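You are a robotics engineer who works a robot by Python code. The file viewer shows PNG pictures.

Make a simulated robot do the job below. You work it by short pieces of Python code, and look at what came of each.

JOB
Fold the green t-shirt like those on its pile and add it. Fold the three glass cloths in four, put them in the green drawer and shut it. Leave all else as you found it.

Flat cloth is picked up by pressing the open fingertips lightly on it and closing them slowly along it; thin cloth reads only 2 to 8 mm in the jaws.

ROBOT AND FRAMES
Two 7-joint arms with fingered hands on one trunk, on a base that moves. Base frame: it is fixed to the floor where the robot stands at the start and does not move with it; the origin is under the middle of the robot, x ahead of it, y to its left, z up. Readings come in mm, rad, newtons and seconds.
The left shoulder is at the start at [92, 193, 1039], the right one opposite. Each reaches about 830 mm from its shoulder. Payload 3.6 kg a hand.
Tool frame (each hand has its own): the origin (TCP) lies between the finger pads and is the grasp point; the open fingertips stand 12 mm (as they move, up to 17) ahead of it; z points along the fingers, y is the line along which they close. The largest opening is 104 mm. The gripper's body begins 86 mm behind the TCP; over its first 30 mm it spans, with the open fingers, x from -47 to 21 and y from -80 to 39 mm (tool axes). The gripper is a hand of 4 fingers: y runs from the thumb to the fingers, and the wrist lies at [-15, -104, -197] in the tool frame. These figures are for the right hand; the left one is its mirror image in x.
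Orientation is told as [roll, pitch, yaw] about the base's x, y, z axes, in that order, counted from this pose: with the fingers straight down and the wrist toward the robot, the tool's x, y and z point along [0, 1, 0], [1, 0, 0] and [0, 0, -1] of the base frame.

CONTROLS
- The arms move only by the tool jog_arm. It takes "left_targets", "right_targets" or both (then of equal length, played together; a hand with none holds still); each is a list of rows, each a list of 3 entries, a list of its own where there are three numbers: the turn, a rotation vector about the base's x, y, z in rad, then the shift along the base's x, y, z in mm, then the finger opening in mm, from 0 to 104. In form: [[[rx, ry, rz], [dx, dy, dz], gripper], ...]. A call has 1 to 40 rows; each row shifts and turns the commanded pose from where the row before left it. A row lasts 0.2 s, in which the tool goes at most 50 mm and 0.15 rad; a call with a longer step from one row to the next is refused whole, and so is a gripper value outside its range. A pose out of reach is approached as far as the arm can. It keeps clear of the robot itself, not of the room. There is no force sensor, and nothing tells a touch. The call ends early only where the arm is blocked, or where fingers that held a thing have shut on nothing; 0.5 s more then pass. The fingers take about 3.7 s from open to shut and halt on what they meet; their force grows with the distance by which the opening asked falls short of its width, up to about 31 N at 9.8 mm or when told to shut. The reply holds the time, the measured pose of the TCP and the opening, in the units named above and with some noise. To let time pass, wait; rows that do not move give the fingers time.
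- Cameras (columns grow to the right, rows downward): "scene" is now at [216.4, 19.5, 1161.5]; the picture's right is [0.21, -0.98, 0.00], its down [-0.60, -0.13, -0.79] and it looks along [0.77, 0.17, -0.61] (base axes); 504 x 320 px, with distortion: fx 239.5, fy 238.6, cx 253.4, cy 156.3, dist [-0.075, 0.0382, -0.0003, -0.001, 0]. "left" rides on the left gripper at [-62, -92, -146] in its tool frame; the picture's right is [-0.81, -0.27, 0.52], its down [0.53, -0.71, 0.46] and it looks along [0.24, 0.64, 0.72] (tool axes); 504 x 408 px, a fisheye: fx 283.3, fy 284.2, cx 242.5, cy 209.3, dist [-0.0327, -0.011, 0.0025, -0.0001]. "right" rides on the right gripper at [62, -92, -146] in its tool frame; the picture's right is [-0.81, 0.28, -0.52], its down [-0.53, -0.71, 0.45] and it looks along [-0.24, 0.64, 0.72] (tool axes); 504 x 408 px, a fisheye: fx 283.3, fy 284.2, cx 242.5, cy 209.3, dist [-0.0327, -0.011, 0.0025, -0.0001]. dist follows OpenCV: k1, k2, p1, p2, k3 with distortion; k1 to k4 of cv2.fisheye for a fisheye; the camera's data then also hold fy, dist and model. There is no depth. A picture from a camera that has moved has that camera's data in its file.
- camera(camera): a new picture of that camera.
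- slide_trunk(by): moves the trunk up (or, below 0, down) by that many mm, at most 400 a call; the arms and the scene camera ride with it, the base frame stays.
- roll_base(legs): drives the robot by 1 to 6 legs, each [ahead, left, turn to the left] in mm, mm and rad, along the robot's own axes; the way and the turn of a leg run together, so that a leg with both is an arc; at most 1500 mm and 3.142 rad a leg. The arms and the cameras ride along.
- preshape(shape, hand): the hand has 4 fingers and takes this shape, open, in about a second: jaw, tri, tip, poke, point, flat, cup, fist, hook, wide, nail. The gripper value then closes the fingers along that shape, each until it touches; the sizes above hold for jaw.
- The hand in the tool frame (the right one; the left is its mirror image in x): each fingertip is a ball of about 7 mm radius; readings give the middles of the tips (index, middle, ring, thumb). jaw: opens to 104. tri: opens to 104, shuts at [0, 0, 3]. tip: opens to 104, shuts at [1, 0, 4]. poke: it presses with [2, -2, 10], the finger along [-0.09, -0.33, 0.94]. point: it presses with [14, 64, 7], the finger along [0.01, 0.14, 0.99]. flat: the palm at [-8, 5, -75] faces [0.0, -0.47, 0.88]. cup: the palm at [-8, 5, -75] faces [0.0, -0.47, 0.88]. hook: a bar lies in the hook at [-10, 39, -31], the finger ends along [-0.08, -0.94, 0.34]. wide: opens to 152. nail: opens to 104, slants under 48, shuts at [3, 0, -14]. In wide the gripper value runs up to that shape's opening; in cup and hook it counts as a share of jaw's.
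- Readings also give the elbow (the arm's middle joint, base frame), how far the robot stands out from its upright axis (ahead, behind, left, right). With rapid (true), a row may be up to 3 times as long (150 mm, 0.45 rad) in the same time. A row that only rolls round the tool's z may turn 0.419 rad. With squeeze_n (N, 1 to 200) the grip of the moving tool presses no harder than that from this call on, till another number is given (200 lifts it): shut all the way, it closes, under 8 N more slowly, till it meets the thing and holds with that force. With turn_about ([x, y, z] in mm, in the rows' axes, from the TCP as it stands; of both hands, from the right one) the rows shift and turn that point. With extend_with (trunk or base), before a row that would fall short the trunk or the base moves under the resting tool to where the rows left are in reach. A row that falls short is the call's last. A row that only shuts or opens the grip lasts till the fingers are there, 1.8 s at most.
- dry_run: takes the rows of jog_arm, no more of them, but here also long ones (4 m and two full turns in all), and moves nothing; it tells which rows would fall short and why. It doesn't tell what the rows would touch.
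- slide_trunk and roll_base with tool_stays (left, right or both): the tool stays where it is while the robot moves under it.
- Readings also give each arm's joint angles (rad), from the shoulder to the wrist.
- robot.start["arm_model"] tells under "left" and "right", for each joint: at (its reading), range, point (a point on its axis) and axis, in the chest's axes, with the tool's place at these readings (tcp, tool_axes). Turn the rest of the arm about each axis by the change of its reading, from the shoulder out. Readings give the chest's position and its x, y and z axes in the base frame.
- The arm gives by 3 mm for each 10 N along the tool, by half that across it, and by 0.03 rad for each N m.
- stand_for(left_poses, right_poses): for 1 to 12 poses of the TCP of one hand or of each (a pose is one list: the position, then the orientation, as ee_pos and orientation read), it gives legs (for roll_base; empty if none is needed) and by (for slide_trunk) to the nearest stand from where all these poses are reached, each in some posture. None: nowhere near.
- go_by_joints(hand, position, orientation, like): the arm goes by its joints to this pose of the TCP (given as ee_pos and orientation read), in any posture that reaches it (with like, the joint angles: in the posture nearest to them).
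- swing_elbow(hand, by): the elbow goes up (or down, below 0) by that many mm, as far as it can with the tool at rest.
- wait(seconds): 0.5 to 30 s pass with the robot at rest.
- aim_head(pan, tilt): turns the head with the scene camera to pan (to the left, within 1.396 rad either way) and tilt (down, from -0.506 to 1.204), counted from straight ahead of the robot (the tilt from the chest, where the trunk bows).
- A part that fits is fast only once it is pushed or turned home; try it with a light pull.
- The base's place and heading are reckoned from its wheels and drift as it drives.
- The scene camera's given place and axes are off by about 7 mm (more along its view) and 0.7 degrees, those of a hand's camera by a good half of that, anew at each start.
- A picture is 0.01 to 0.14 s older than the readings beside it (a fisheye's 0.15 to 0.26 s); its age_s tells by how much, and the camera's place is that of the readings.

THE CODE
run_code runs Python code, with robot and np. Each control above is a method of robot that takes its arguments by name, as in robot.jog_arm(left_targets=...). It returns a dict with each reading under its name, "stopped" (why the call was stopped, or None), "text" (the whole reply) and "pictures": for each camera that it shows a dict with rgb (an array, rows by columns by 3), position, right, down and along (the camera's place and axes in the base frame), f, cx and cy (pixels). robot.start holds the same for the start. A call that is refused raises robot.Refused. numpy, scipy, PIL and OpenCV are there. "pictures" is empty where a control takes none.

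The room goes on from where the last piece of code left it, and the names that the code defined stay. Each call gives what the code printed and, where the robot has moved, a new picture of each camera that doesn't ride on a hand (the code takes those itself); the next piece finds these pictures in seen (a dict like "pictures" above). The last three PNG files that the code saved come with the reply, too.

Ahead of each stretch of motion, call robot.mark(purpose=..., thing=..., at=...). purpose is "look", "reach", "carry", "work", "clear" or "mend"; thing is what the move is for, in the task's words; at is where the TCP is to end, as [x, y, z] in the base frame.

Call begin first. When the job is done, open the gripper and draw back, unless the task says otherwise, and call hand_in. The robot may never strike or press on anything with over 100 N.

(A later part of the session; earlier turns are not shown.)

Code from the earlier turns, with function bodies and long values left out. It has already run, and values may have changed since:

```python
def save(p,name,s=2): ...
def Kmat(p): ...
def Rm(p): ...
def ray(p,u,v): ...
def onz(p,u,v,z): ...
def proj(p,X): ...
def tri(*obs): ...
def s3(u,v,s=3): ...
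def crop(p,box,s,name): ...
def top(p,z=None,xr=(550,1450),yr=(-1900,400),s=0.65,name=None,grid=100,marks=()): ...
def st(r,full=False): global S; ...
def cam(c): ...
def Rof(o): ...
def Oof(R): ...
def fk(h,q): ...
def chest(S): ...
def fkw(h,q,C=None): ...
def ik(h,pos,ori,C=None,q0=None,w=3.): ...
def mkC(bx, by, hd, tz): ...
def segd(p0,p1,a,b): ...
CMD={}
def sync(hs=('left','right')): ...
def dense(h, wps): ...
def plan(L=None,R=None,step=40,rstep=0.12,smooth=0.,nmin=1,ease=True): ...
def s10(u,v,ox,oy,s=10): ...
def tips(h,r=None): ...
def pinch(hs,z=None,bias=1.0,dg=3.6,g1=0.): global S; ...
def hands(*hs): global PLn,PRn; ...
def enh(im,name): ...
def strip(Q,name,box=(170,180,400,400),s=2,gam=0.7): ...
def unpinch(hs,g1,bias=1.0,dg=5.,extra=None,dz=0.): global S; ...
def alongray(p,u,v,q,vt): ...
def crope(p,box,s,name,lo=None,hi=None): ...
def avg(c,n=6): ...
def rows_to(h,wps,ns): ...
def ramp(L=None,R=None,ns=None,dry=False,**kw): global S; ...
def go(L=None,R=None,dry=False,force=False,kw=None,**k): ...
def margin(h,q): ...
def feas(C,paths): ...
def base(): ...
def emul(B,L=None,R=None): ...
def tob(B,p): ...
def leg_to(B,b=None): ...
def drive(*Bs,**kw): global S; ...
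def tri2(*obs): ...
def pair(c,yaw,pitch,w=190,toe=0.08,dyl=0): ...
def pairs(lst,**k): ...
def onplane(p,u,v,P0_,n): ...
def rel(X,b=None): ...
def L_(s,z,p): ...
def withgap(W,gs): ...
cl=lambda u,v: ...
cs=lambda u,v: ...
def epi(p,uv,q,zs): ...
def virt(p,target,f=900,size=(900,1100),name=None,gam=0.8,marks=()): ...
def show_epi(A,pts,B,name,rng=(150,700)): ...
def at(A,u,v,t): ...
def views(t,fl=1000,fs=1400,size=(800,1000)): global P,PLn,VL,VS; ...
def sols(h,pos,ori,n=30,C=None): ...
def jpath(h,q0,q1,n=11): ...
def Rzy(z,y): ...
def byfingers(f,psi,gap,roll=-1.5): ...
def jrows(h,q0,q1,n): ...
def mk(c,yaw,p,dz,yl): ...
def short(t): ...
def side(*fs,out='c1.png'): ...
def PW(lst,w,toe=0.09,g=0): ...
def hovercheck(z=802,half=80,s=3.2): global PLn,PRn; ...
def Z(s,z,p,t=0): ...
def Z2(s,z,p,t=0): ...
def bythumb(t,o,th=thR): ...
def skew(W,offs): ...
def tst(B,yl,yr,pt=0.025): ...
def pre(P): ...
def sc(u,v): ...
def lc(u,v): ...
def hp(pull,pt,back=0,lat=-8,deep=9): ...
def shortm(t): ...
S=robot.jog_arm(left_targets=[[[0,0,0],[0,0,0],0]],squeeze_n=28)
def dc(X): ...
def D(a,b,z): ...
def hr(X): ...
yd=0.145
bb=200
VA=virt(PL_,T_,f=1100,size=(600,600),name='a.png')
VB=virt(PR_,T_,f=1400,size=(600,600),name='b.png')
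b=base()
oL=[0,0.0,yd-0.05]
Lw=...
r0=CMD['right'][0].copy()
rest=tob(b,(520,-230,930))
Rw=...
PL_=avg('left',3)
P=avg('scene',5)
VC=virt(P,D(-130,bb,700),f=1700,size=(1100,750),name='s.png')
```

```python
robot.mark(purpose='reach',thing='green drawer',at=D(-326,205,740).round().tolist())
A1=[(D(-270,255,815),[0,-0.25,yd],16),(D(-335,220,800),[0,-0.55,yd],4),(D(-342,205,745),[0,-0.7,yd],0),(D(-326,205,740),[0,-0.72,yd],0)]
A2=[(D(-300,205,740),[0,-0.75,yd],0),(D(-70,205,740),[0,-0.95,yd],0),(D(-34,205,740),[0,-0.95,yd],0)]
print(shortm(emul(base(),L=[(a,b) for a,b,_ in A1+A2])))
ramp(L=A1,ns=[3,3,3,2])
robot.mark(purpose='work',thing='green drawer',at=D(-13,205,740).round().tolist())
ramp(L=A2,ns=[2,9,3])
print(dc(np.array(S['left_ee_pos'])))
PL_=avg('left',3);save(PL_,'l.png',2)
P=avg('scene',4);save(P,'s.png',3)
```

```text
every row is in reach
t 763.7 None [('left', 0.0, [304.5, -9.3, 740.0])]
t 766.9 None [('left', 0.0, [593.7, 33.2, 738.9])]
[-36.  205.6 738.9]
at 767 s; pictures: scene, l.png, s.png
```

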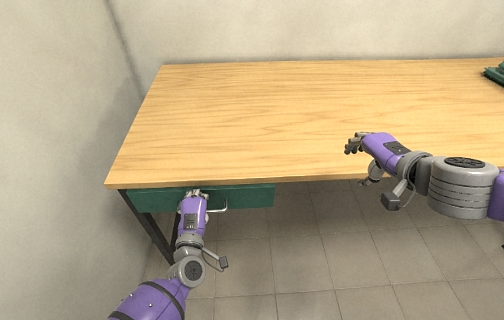

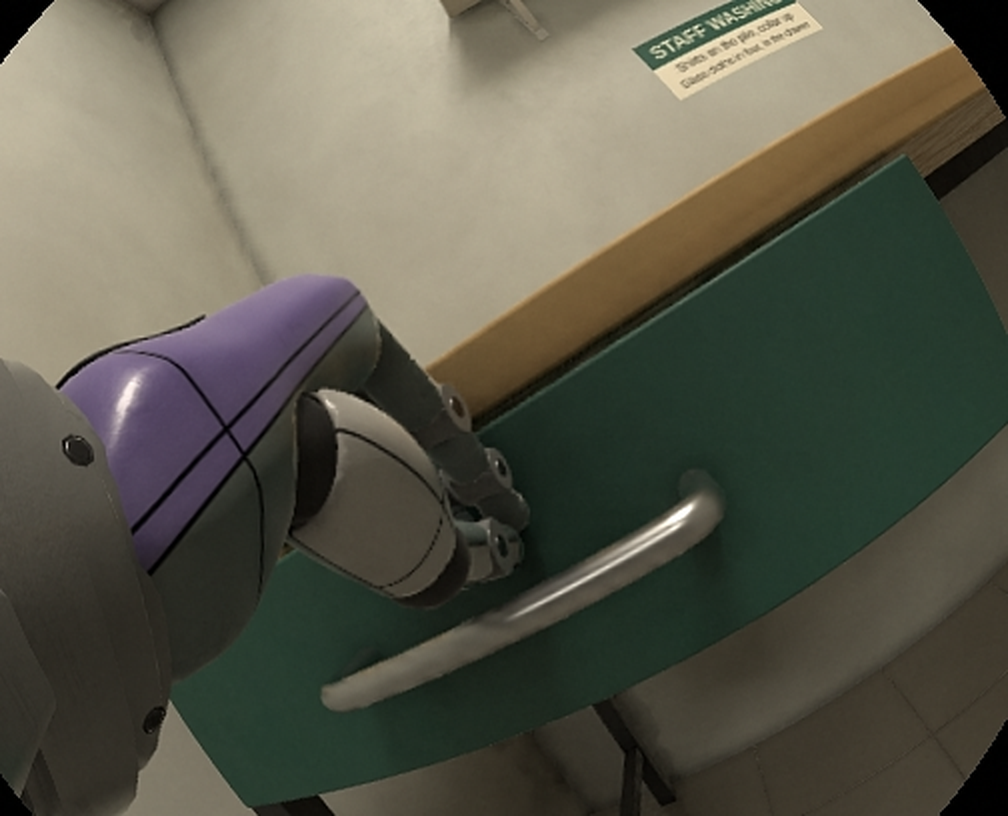

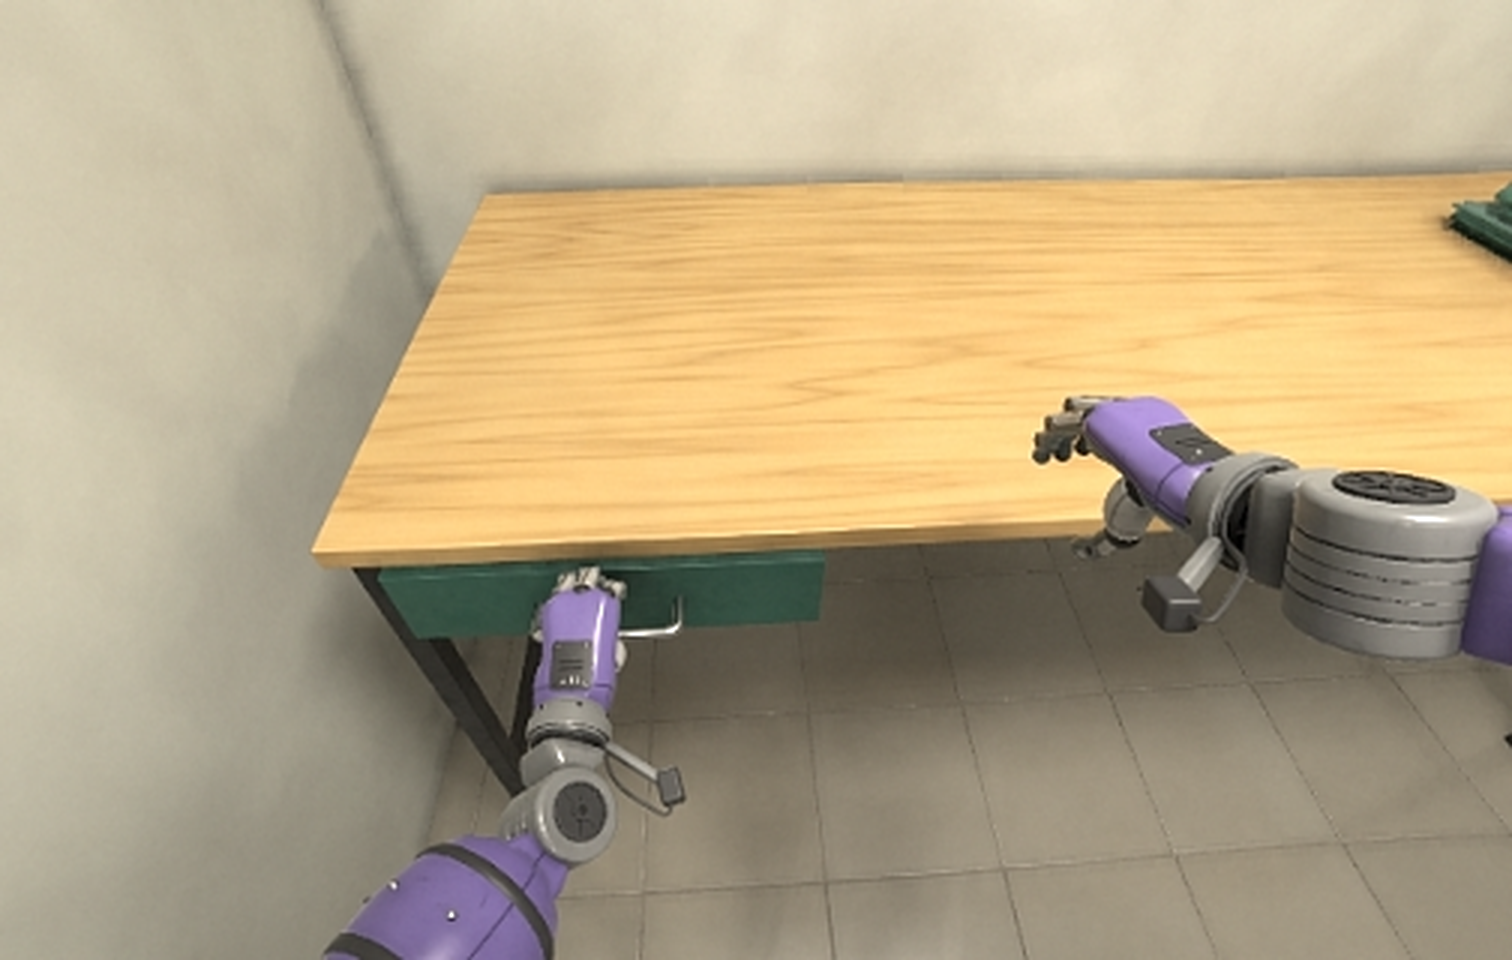

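```python
ramp(L=[(D(-18,205,740),[0,-0.97,yd],0),(D(-10,205,740),[0,-0.97,yd],0)],ns=[3,3])
print(dc(np.array(S['left_ee_pos'])),S['left_orientation'],[dc(t) for t in tips('left')])
PL_=avg('left',3);save(PL_,'l.png',2)
P=avg('scene',6);crope(P,(110,170,290,220),7,'s.png')
```

```text
t 768.6 None [('left', 0.0, [611.5, 35.6, 739.4])]
[-18.  205.4 739.4] [-0.004, -0.976, 0.154] [array([-15.2, 199.3, 738. ]), array([-18.1, 216.8, 737.3]), array([-15.4, 232.6, 742.1]), array([-21.2, 206.1, 731.8])]
at 769 s; pictures: scene, l.png, s.png
```

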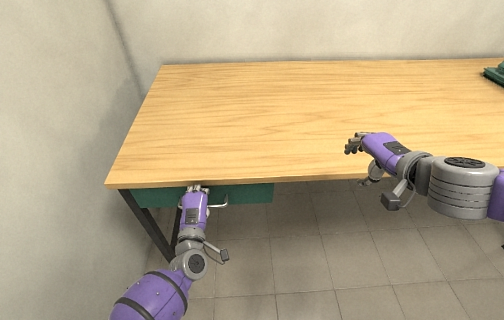

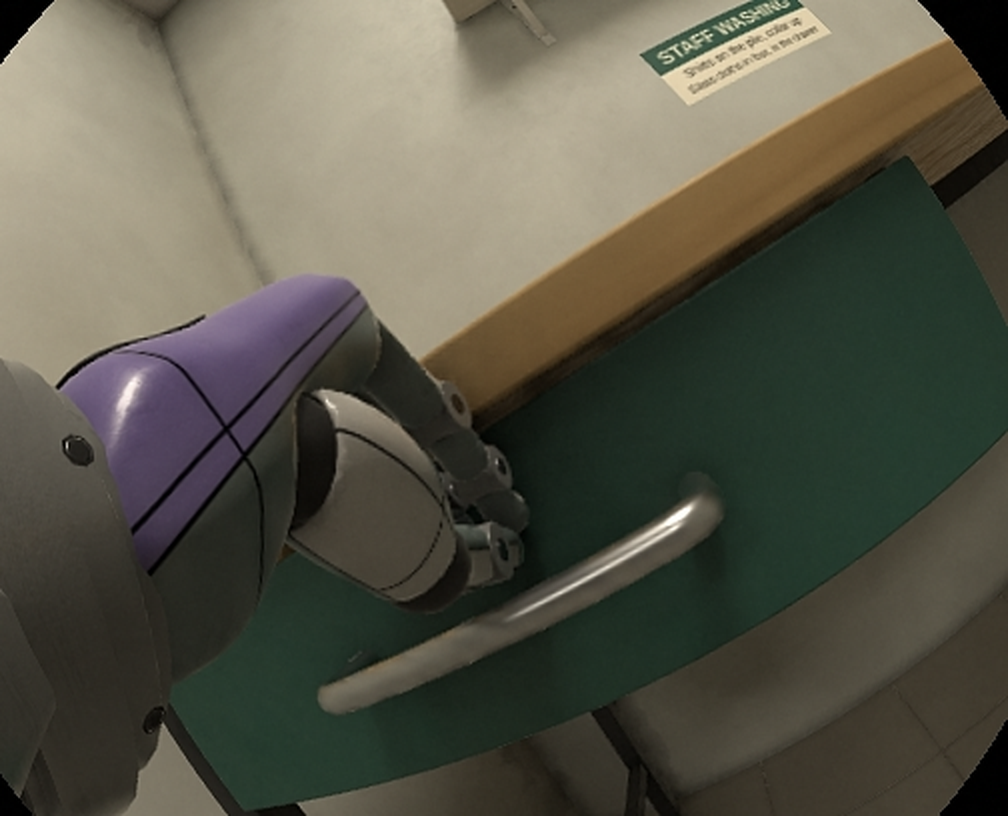

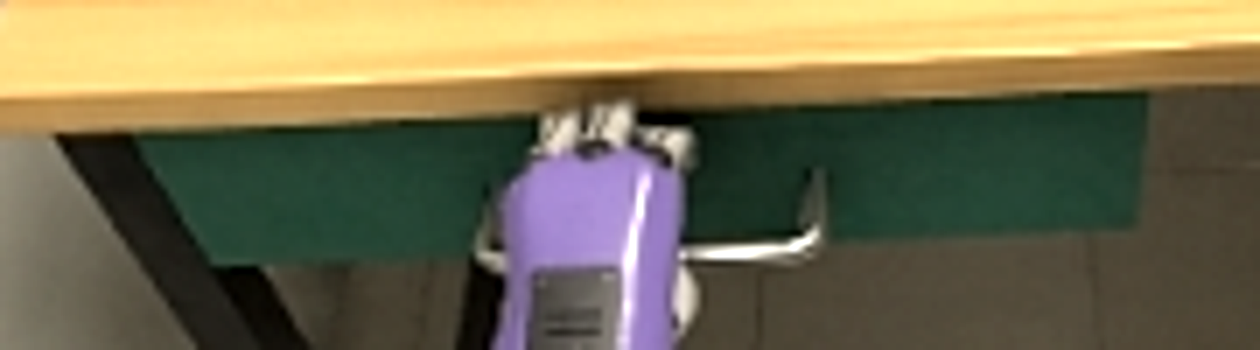

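```python
robot.mark(purpose='clear',thing='green drawer',at=D(-200,260,860).round().tolist())
ramp(L=[(D(-45,205,752),[0,-0.95,yd],0),(D(-120,230,805),[0,-0.75,yd],30),(D(-200,300,860),[0,-0.55,0.1],60)],ns=[2,4,5])
P=avg('scene',8);crope(P,(110,170,290,220),7,'s.png');save(P,'s2.png',3)
PL_=avg('left',3);save(PL_,'l.png',2)
st(S)
```

```text
t 771.4 None [('left', 58.0, [417.6, 102.8, 859.2])]
t 771.4 stopped None
left [417.6, 102.8, 859.2] [0.0, -0.55, 0.1] gap 58.0 q [-0.152, 0.794, -0.175, 2.403, -0.499, -0.738, 1.138] elb [-27.0, 240.0, 1001.0]
right [589.7, -343.5, 928.7] [-0.003, -0.4, 0.3] gap 59.5 q [1.948, 1.26, -1.983, 2.18, 0.082, -0.714, 1.538] elb [278.0, -628.0, 1182.0]
base [49.7, -165.8, 0.098] out [570.0, 260.0, 490.0, 550.0] chest [94.8, -162.2, 1209.8] [0.9004, 0.0865, -0.4263] trunk [-432.0, 104.0]
at 771 s; pictures: scene, s.png, s2.png, l.png
```

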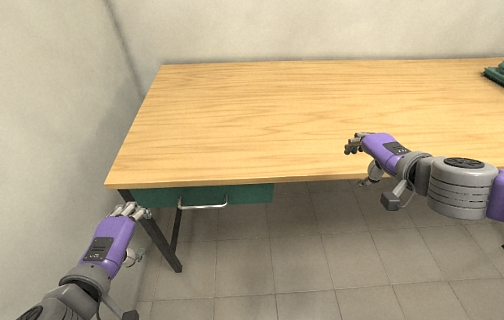

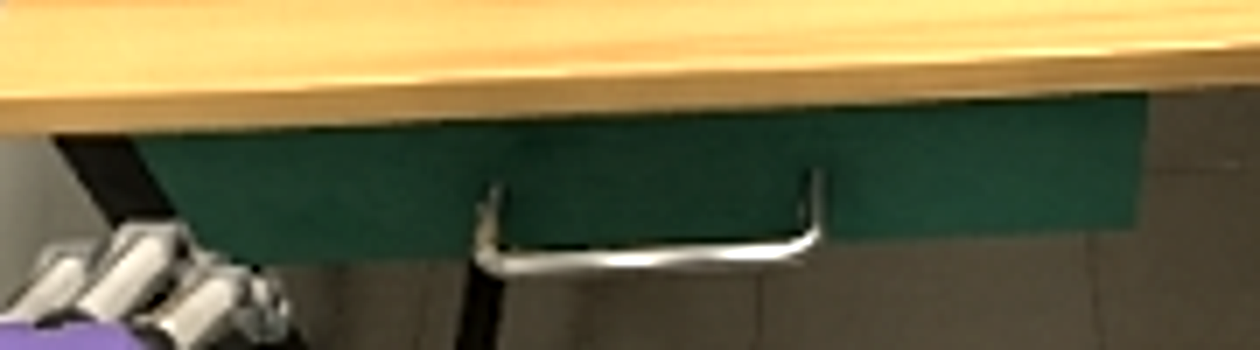

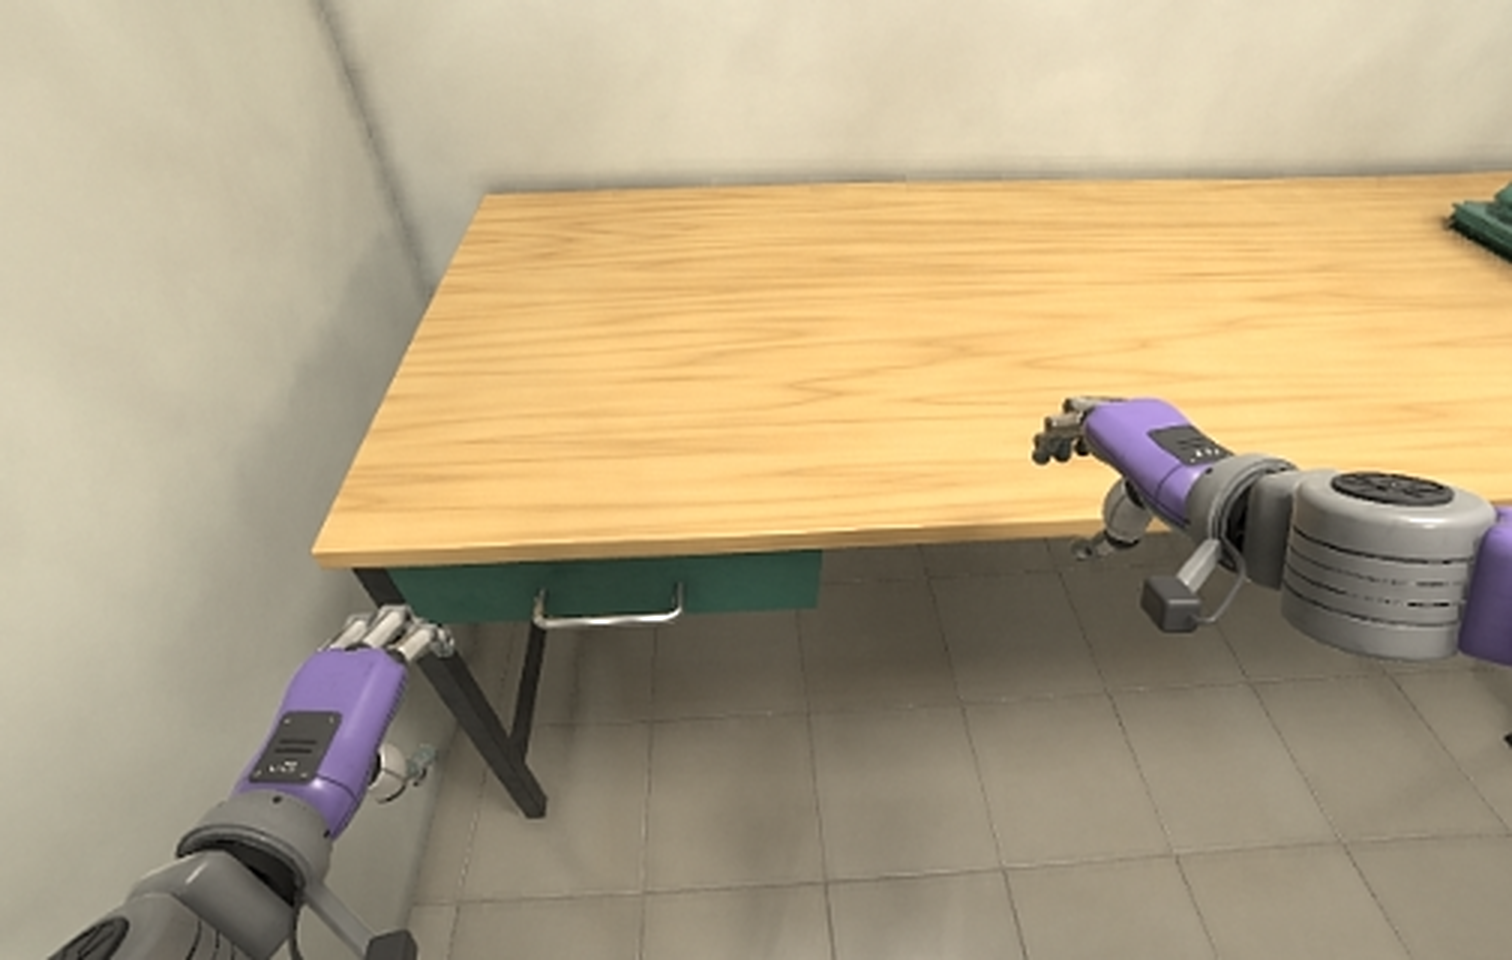

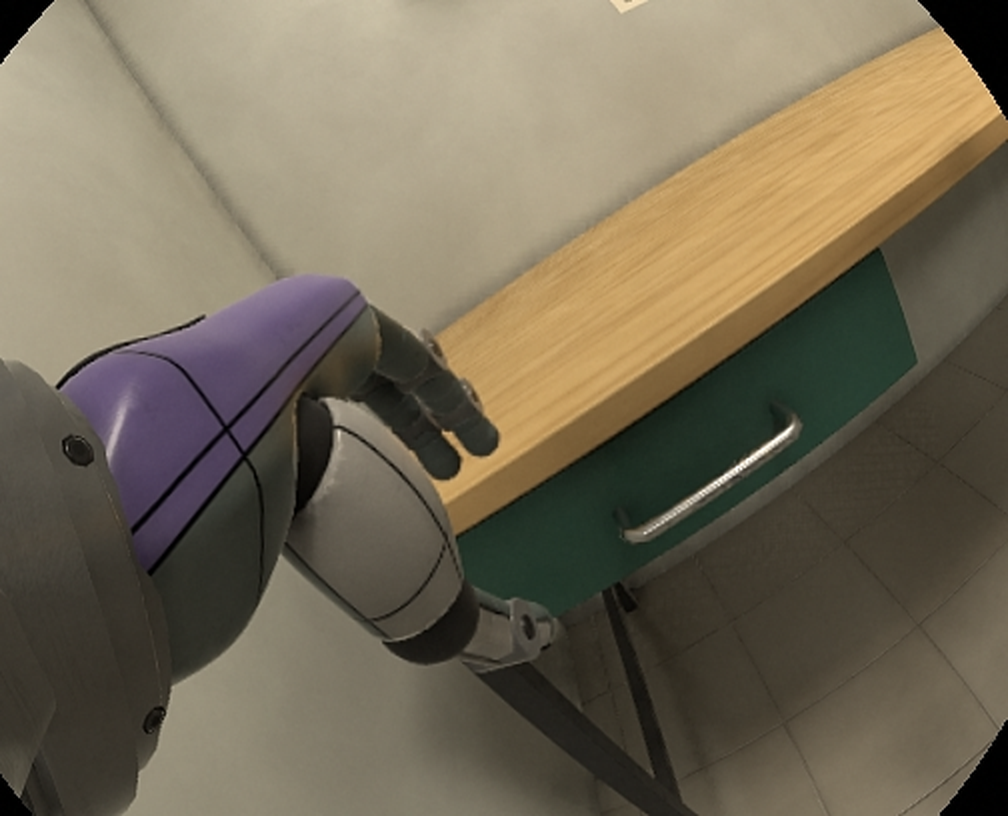

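```python
def sc2(u,v): return (P,110+(u+.5)/7-.5,170+(v+.5)/7-.5)
for uv in((314,551),(700,537),(1000,525)): print('edge',dc(onz(P,uv[0]/3,uv[1]/3,801)))
X,e=tri(sc2(1137,228),(PL_,917/2,363/2));print('corner',dc(X),e)
print('corner on 654.4',dc(onz(*sc2(1137,228),654.4)),dc(onz(PL_,917/2,363/2,654.4)))
print('bar on 708.5',dc(onz(*sc2(650,259),708.5)),dc(onz(PL_,716/2,489/2,708.5)))
print('edge by left cam',[dc(onz(PL_,u/2,v/2,801)) for u,v in((445,503),(640,368),(800,263))])
# old picture, same pixel reading: bar and corner against the edge
print(np.array(P['position']),P['along'])
g=P['rgb'].astype(float)
for u in(150,170,240,260):
    print(u,[ (v,int(g[v,u,0]),int(g[v,u,1])) for v in range(180,211)])
```

```text
edge [-17.9 467.5 801. ]
edge [-17.4 112.5 801. ]
edge [ -17.8 -167.7  801. ]
corner [  0.   -3.2 653.3] [1.9, 1.9]
corner on 654.4 [ -2.4  -4.1 654.4] [  0.9  -1.8 654.4]
bar on 708.5 [-43.1 209.1 708.5] [-41.7 216.8 708.5]
edge by left cam [array([-22.9, 374.1, 801. ]), array([-13.8, 217.7, 801. ]), array([-23.2,  84.6, 801. ])]
[ 219.6 -150.3 1316.2] [ 0.6935  0.0661 -0.7174]
150 [(180, 246, 200), (181, 255, 215), (182, 246, 204), (183, 168, 131), (184, 170, 135), (185, 167, 134), (186, 167, 136), (187, 158, 138), (188, 74, 72), (189, 48, 61), (190, 48, 68), (191, 46, 67), (192, 48, 70), (193, 49, 70), (194, 51, 73), (195, 52, 74), (196, 51, 74), (197, 52, 75), (198, 52, 74), (199, 52, 74), (200, 49, 72), (201, 48, 71), (202, 48, 72), (203, 48, 72), (204, 51, 73), (205, 53, 74), (206, 54, 74), (207, 60, 72), (208, 79, 82), (209, 80, 77), (210, 91, 87)]
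170 [(180, 254, 207), (181, 240, 197), (182, 162, 125), (183, 162, 127), (184, 162, 128), (185, 161, 128), (186, 159, 136), (187, 74, 69), (188, 46, 56), (189, 44, 61), (190, 44, 63), (191, 46, 65), (192, 46, 66), (193, 46, 66), (194, 45, 66), (195, 47, 68), (196, 48, 69), (197, 49, 69), (198, 48, 69), (199, 48, 69), (200, 49, 70), (201, 48, 69), (202, 49, 71), (203, 48, 69), (204, 50, 70), (205, 51, 70), (206, 55, 68), (207, 71, 76), (208, 78, 76), (209, 78, 73), (210, 77, 72)]
240 [(180, 174, 138), (181, 177, 140), (182, 168, 132), (183, 163, 136), (184, 101, 92), (185, 48, 56), (186, 48, 67), (187, 49, 71), (188, 50, 72), (189, 50, 74), (190, 49, 73), (191, 52, 76), (192, 51, 76), (193, 52, 76), (194, 52, 76), (195, 52, 77), (196, 53, 78), (197, 54, 79), (198, 53, 78), (199, 53, 79), (200, 54, 80), (201, 52, 79), (202, 54, 79), (203, 60, 78), (204, 76, 82), (205, 86, 84), (206, 90, 83), (207, 89, 82), (208, 89, 83), (209, 90, 83), (210, 90, 84)]
260 [(180, 163, 129), (181, 154, 120), (182, 162, 136), (183, 98, 90), (184, 46, 57), (185, 45, 65), (186, 46, 70), (187, 48, 70), (188, 50, 73), (189, 51, 75), (190, 53, 76), (191, 52, 76), (192, 54, 78), (193, 53, 78), (194, 50, 76), (195, 51, 77), (196, 52, 78), (197, 54, 80), (198, 53, 80), (199, 51, 79), (200, 53, 81), (201, 52, 79), (202, 60, 79), (203, 76, 84), (204, 87, 86), (205, 90, 84), (206, 90, 84), (207, 90, 84), (208, 90, 84), (209, 90, 84), (210, 91, 85)]
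at 771 s; pictures: none, as the robot has not moved
```

Request:
hand_in()

```text
Handed in.
```

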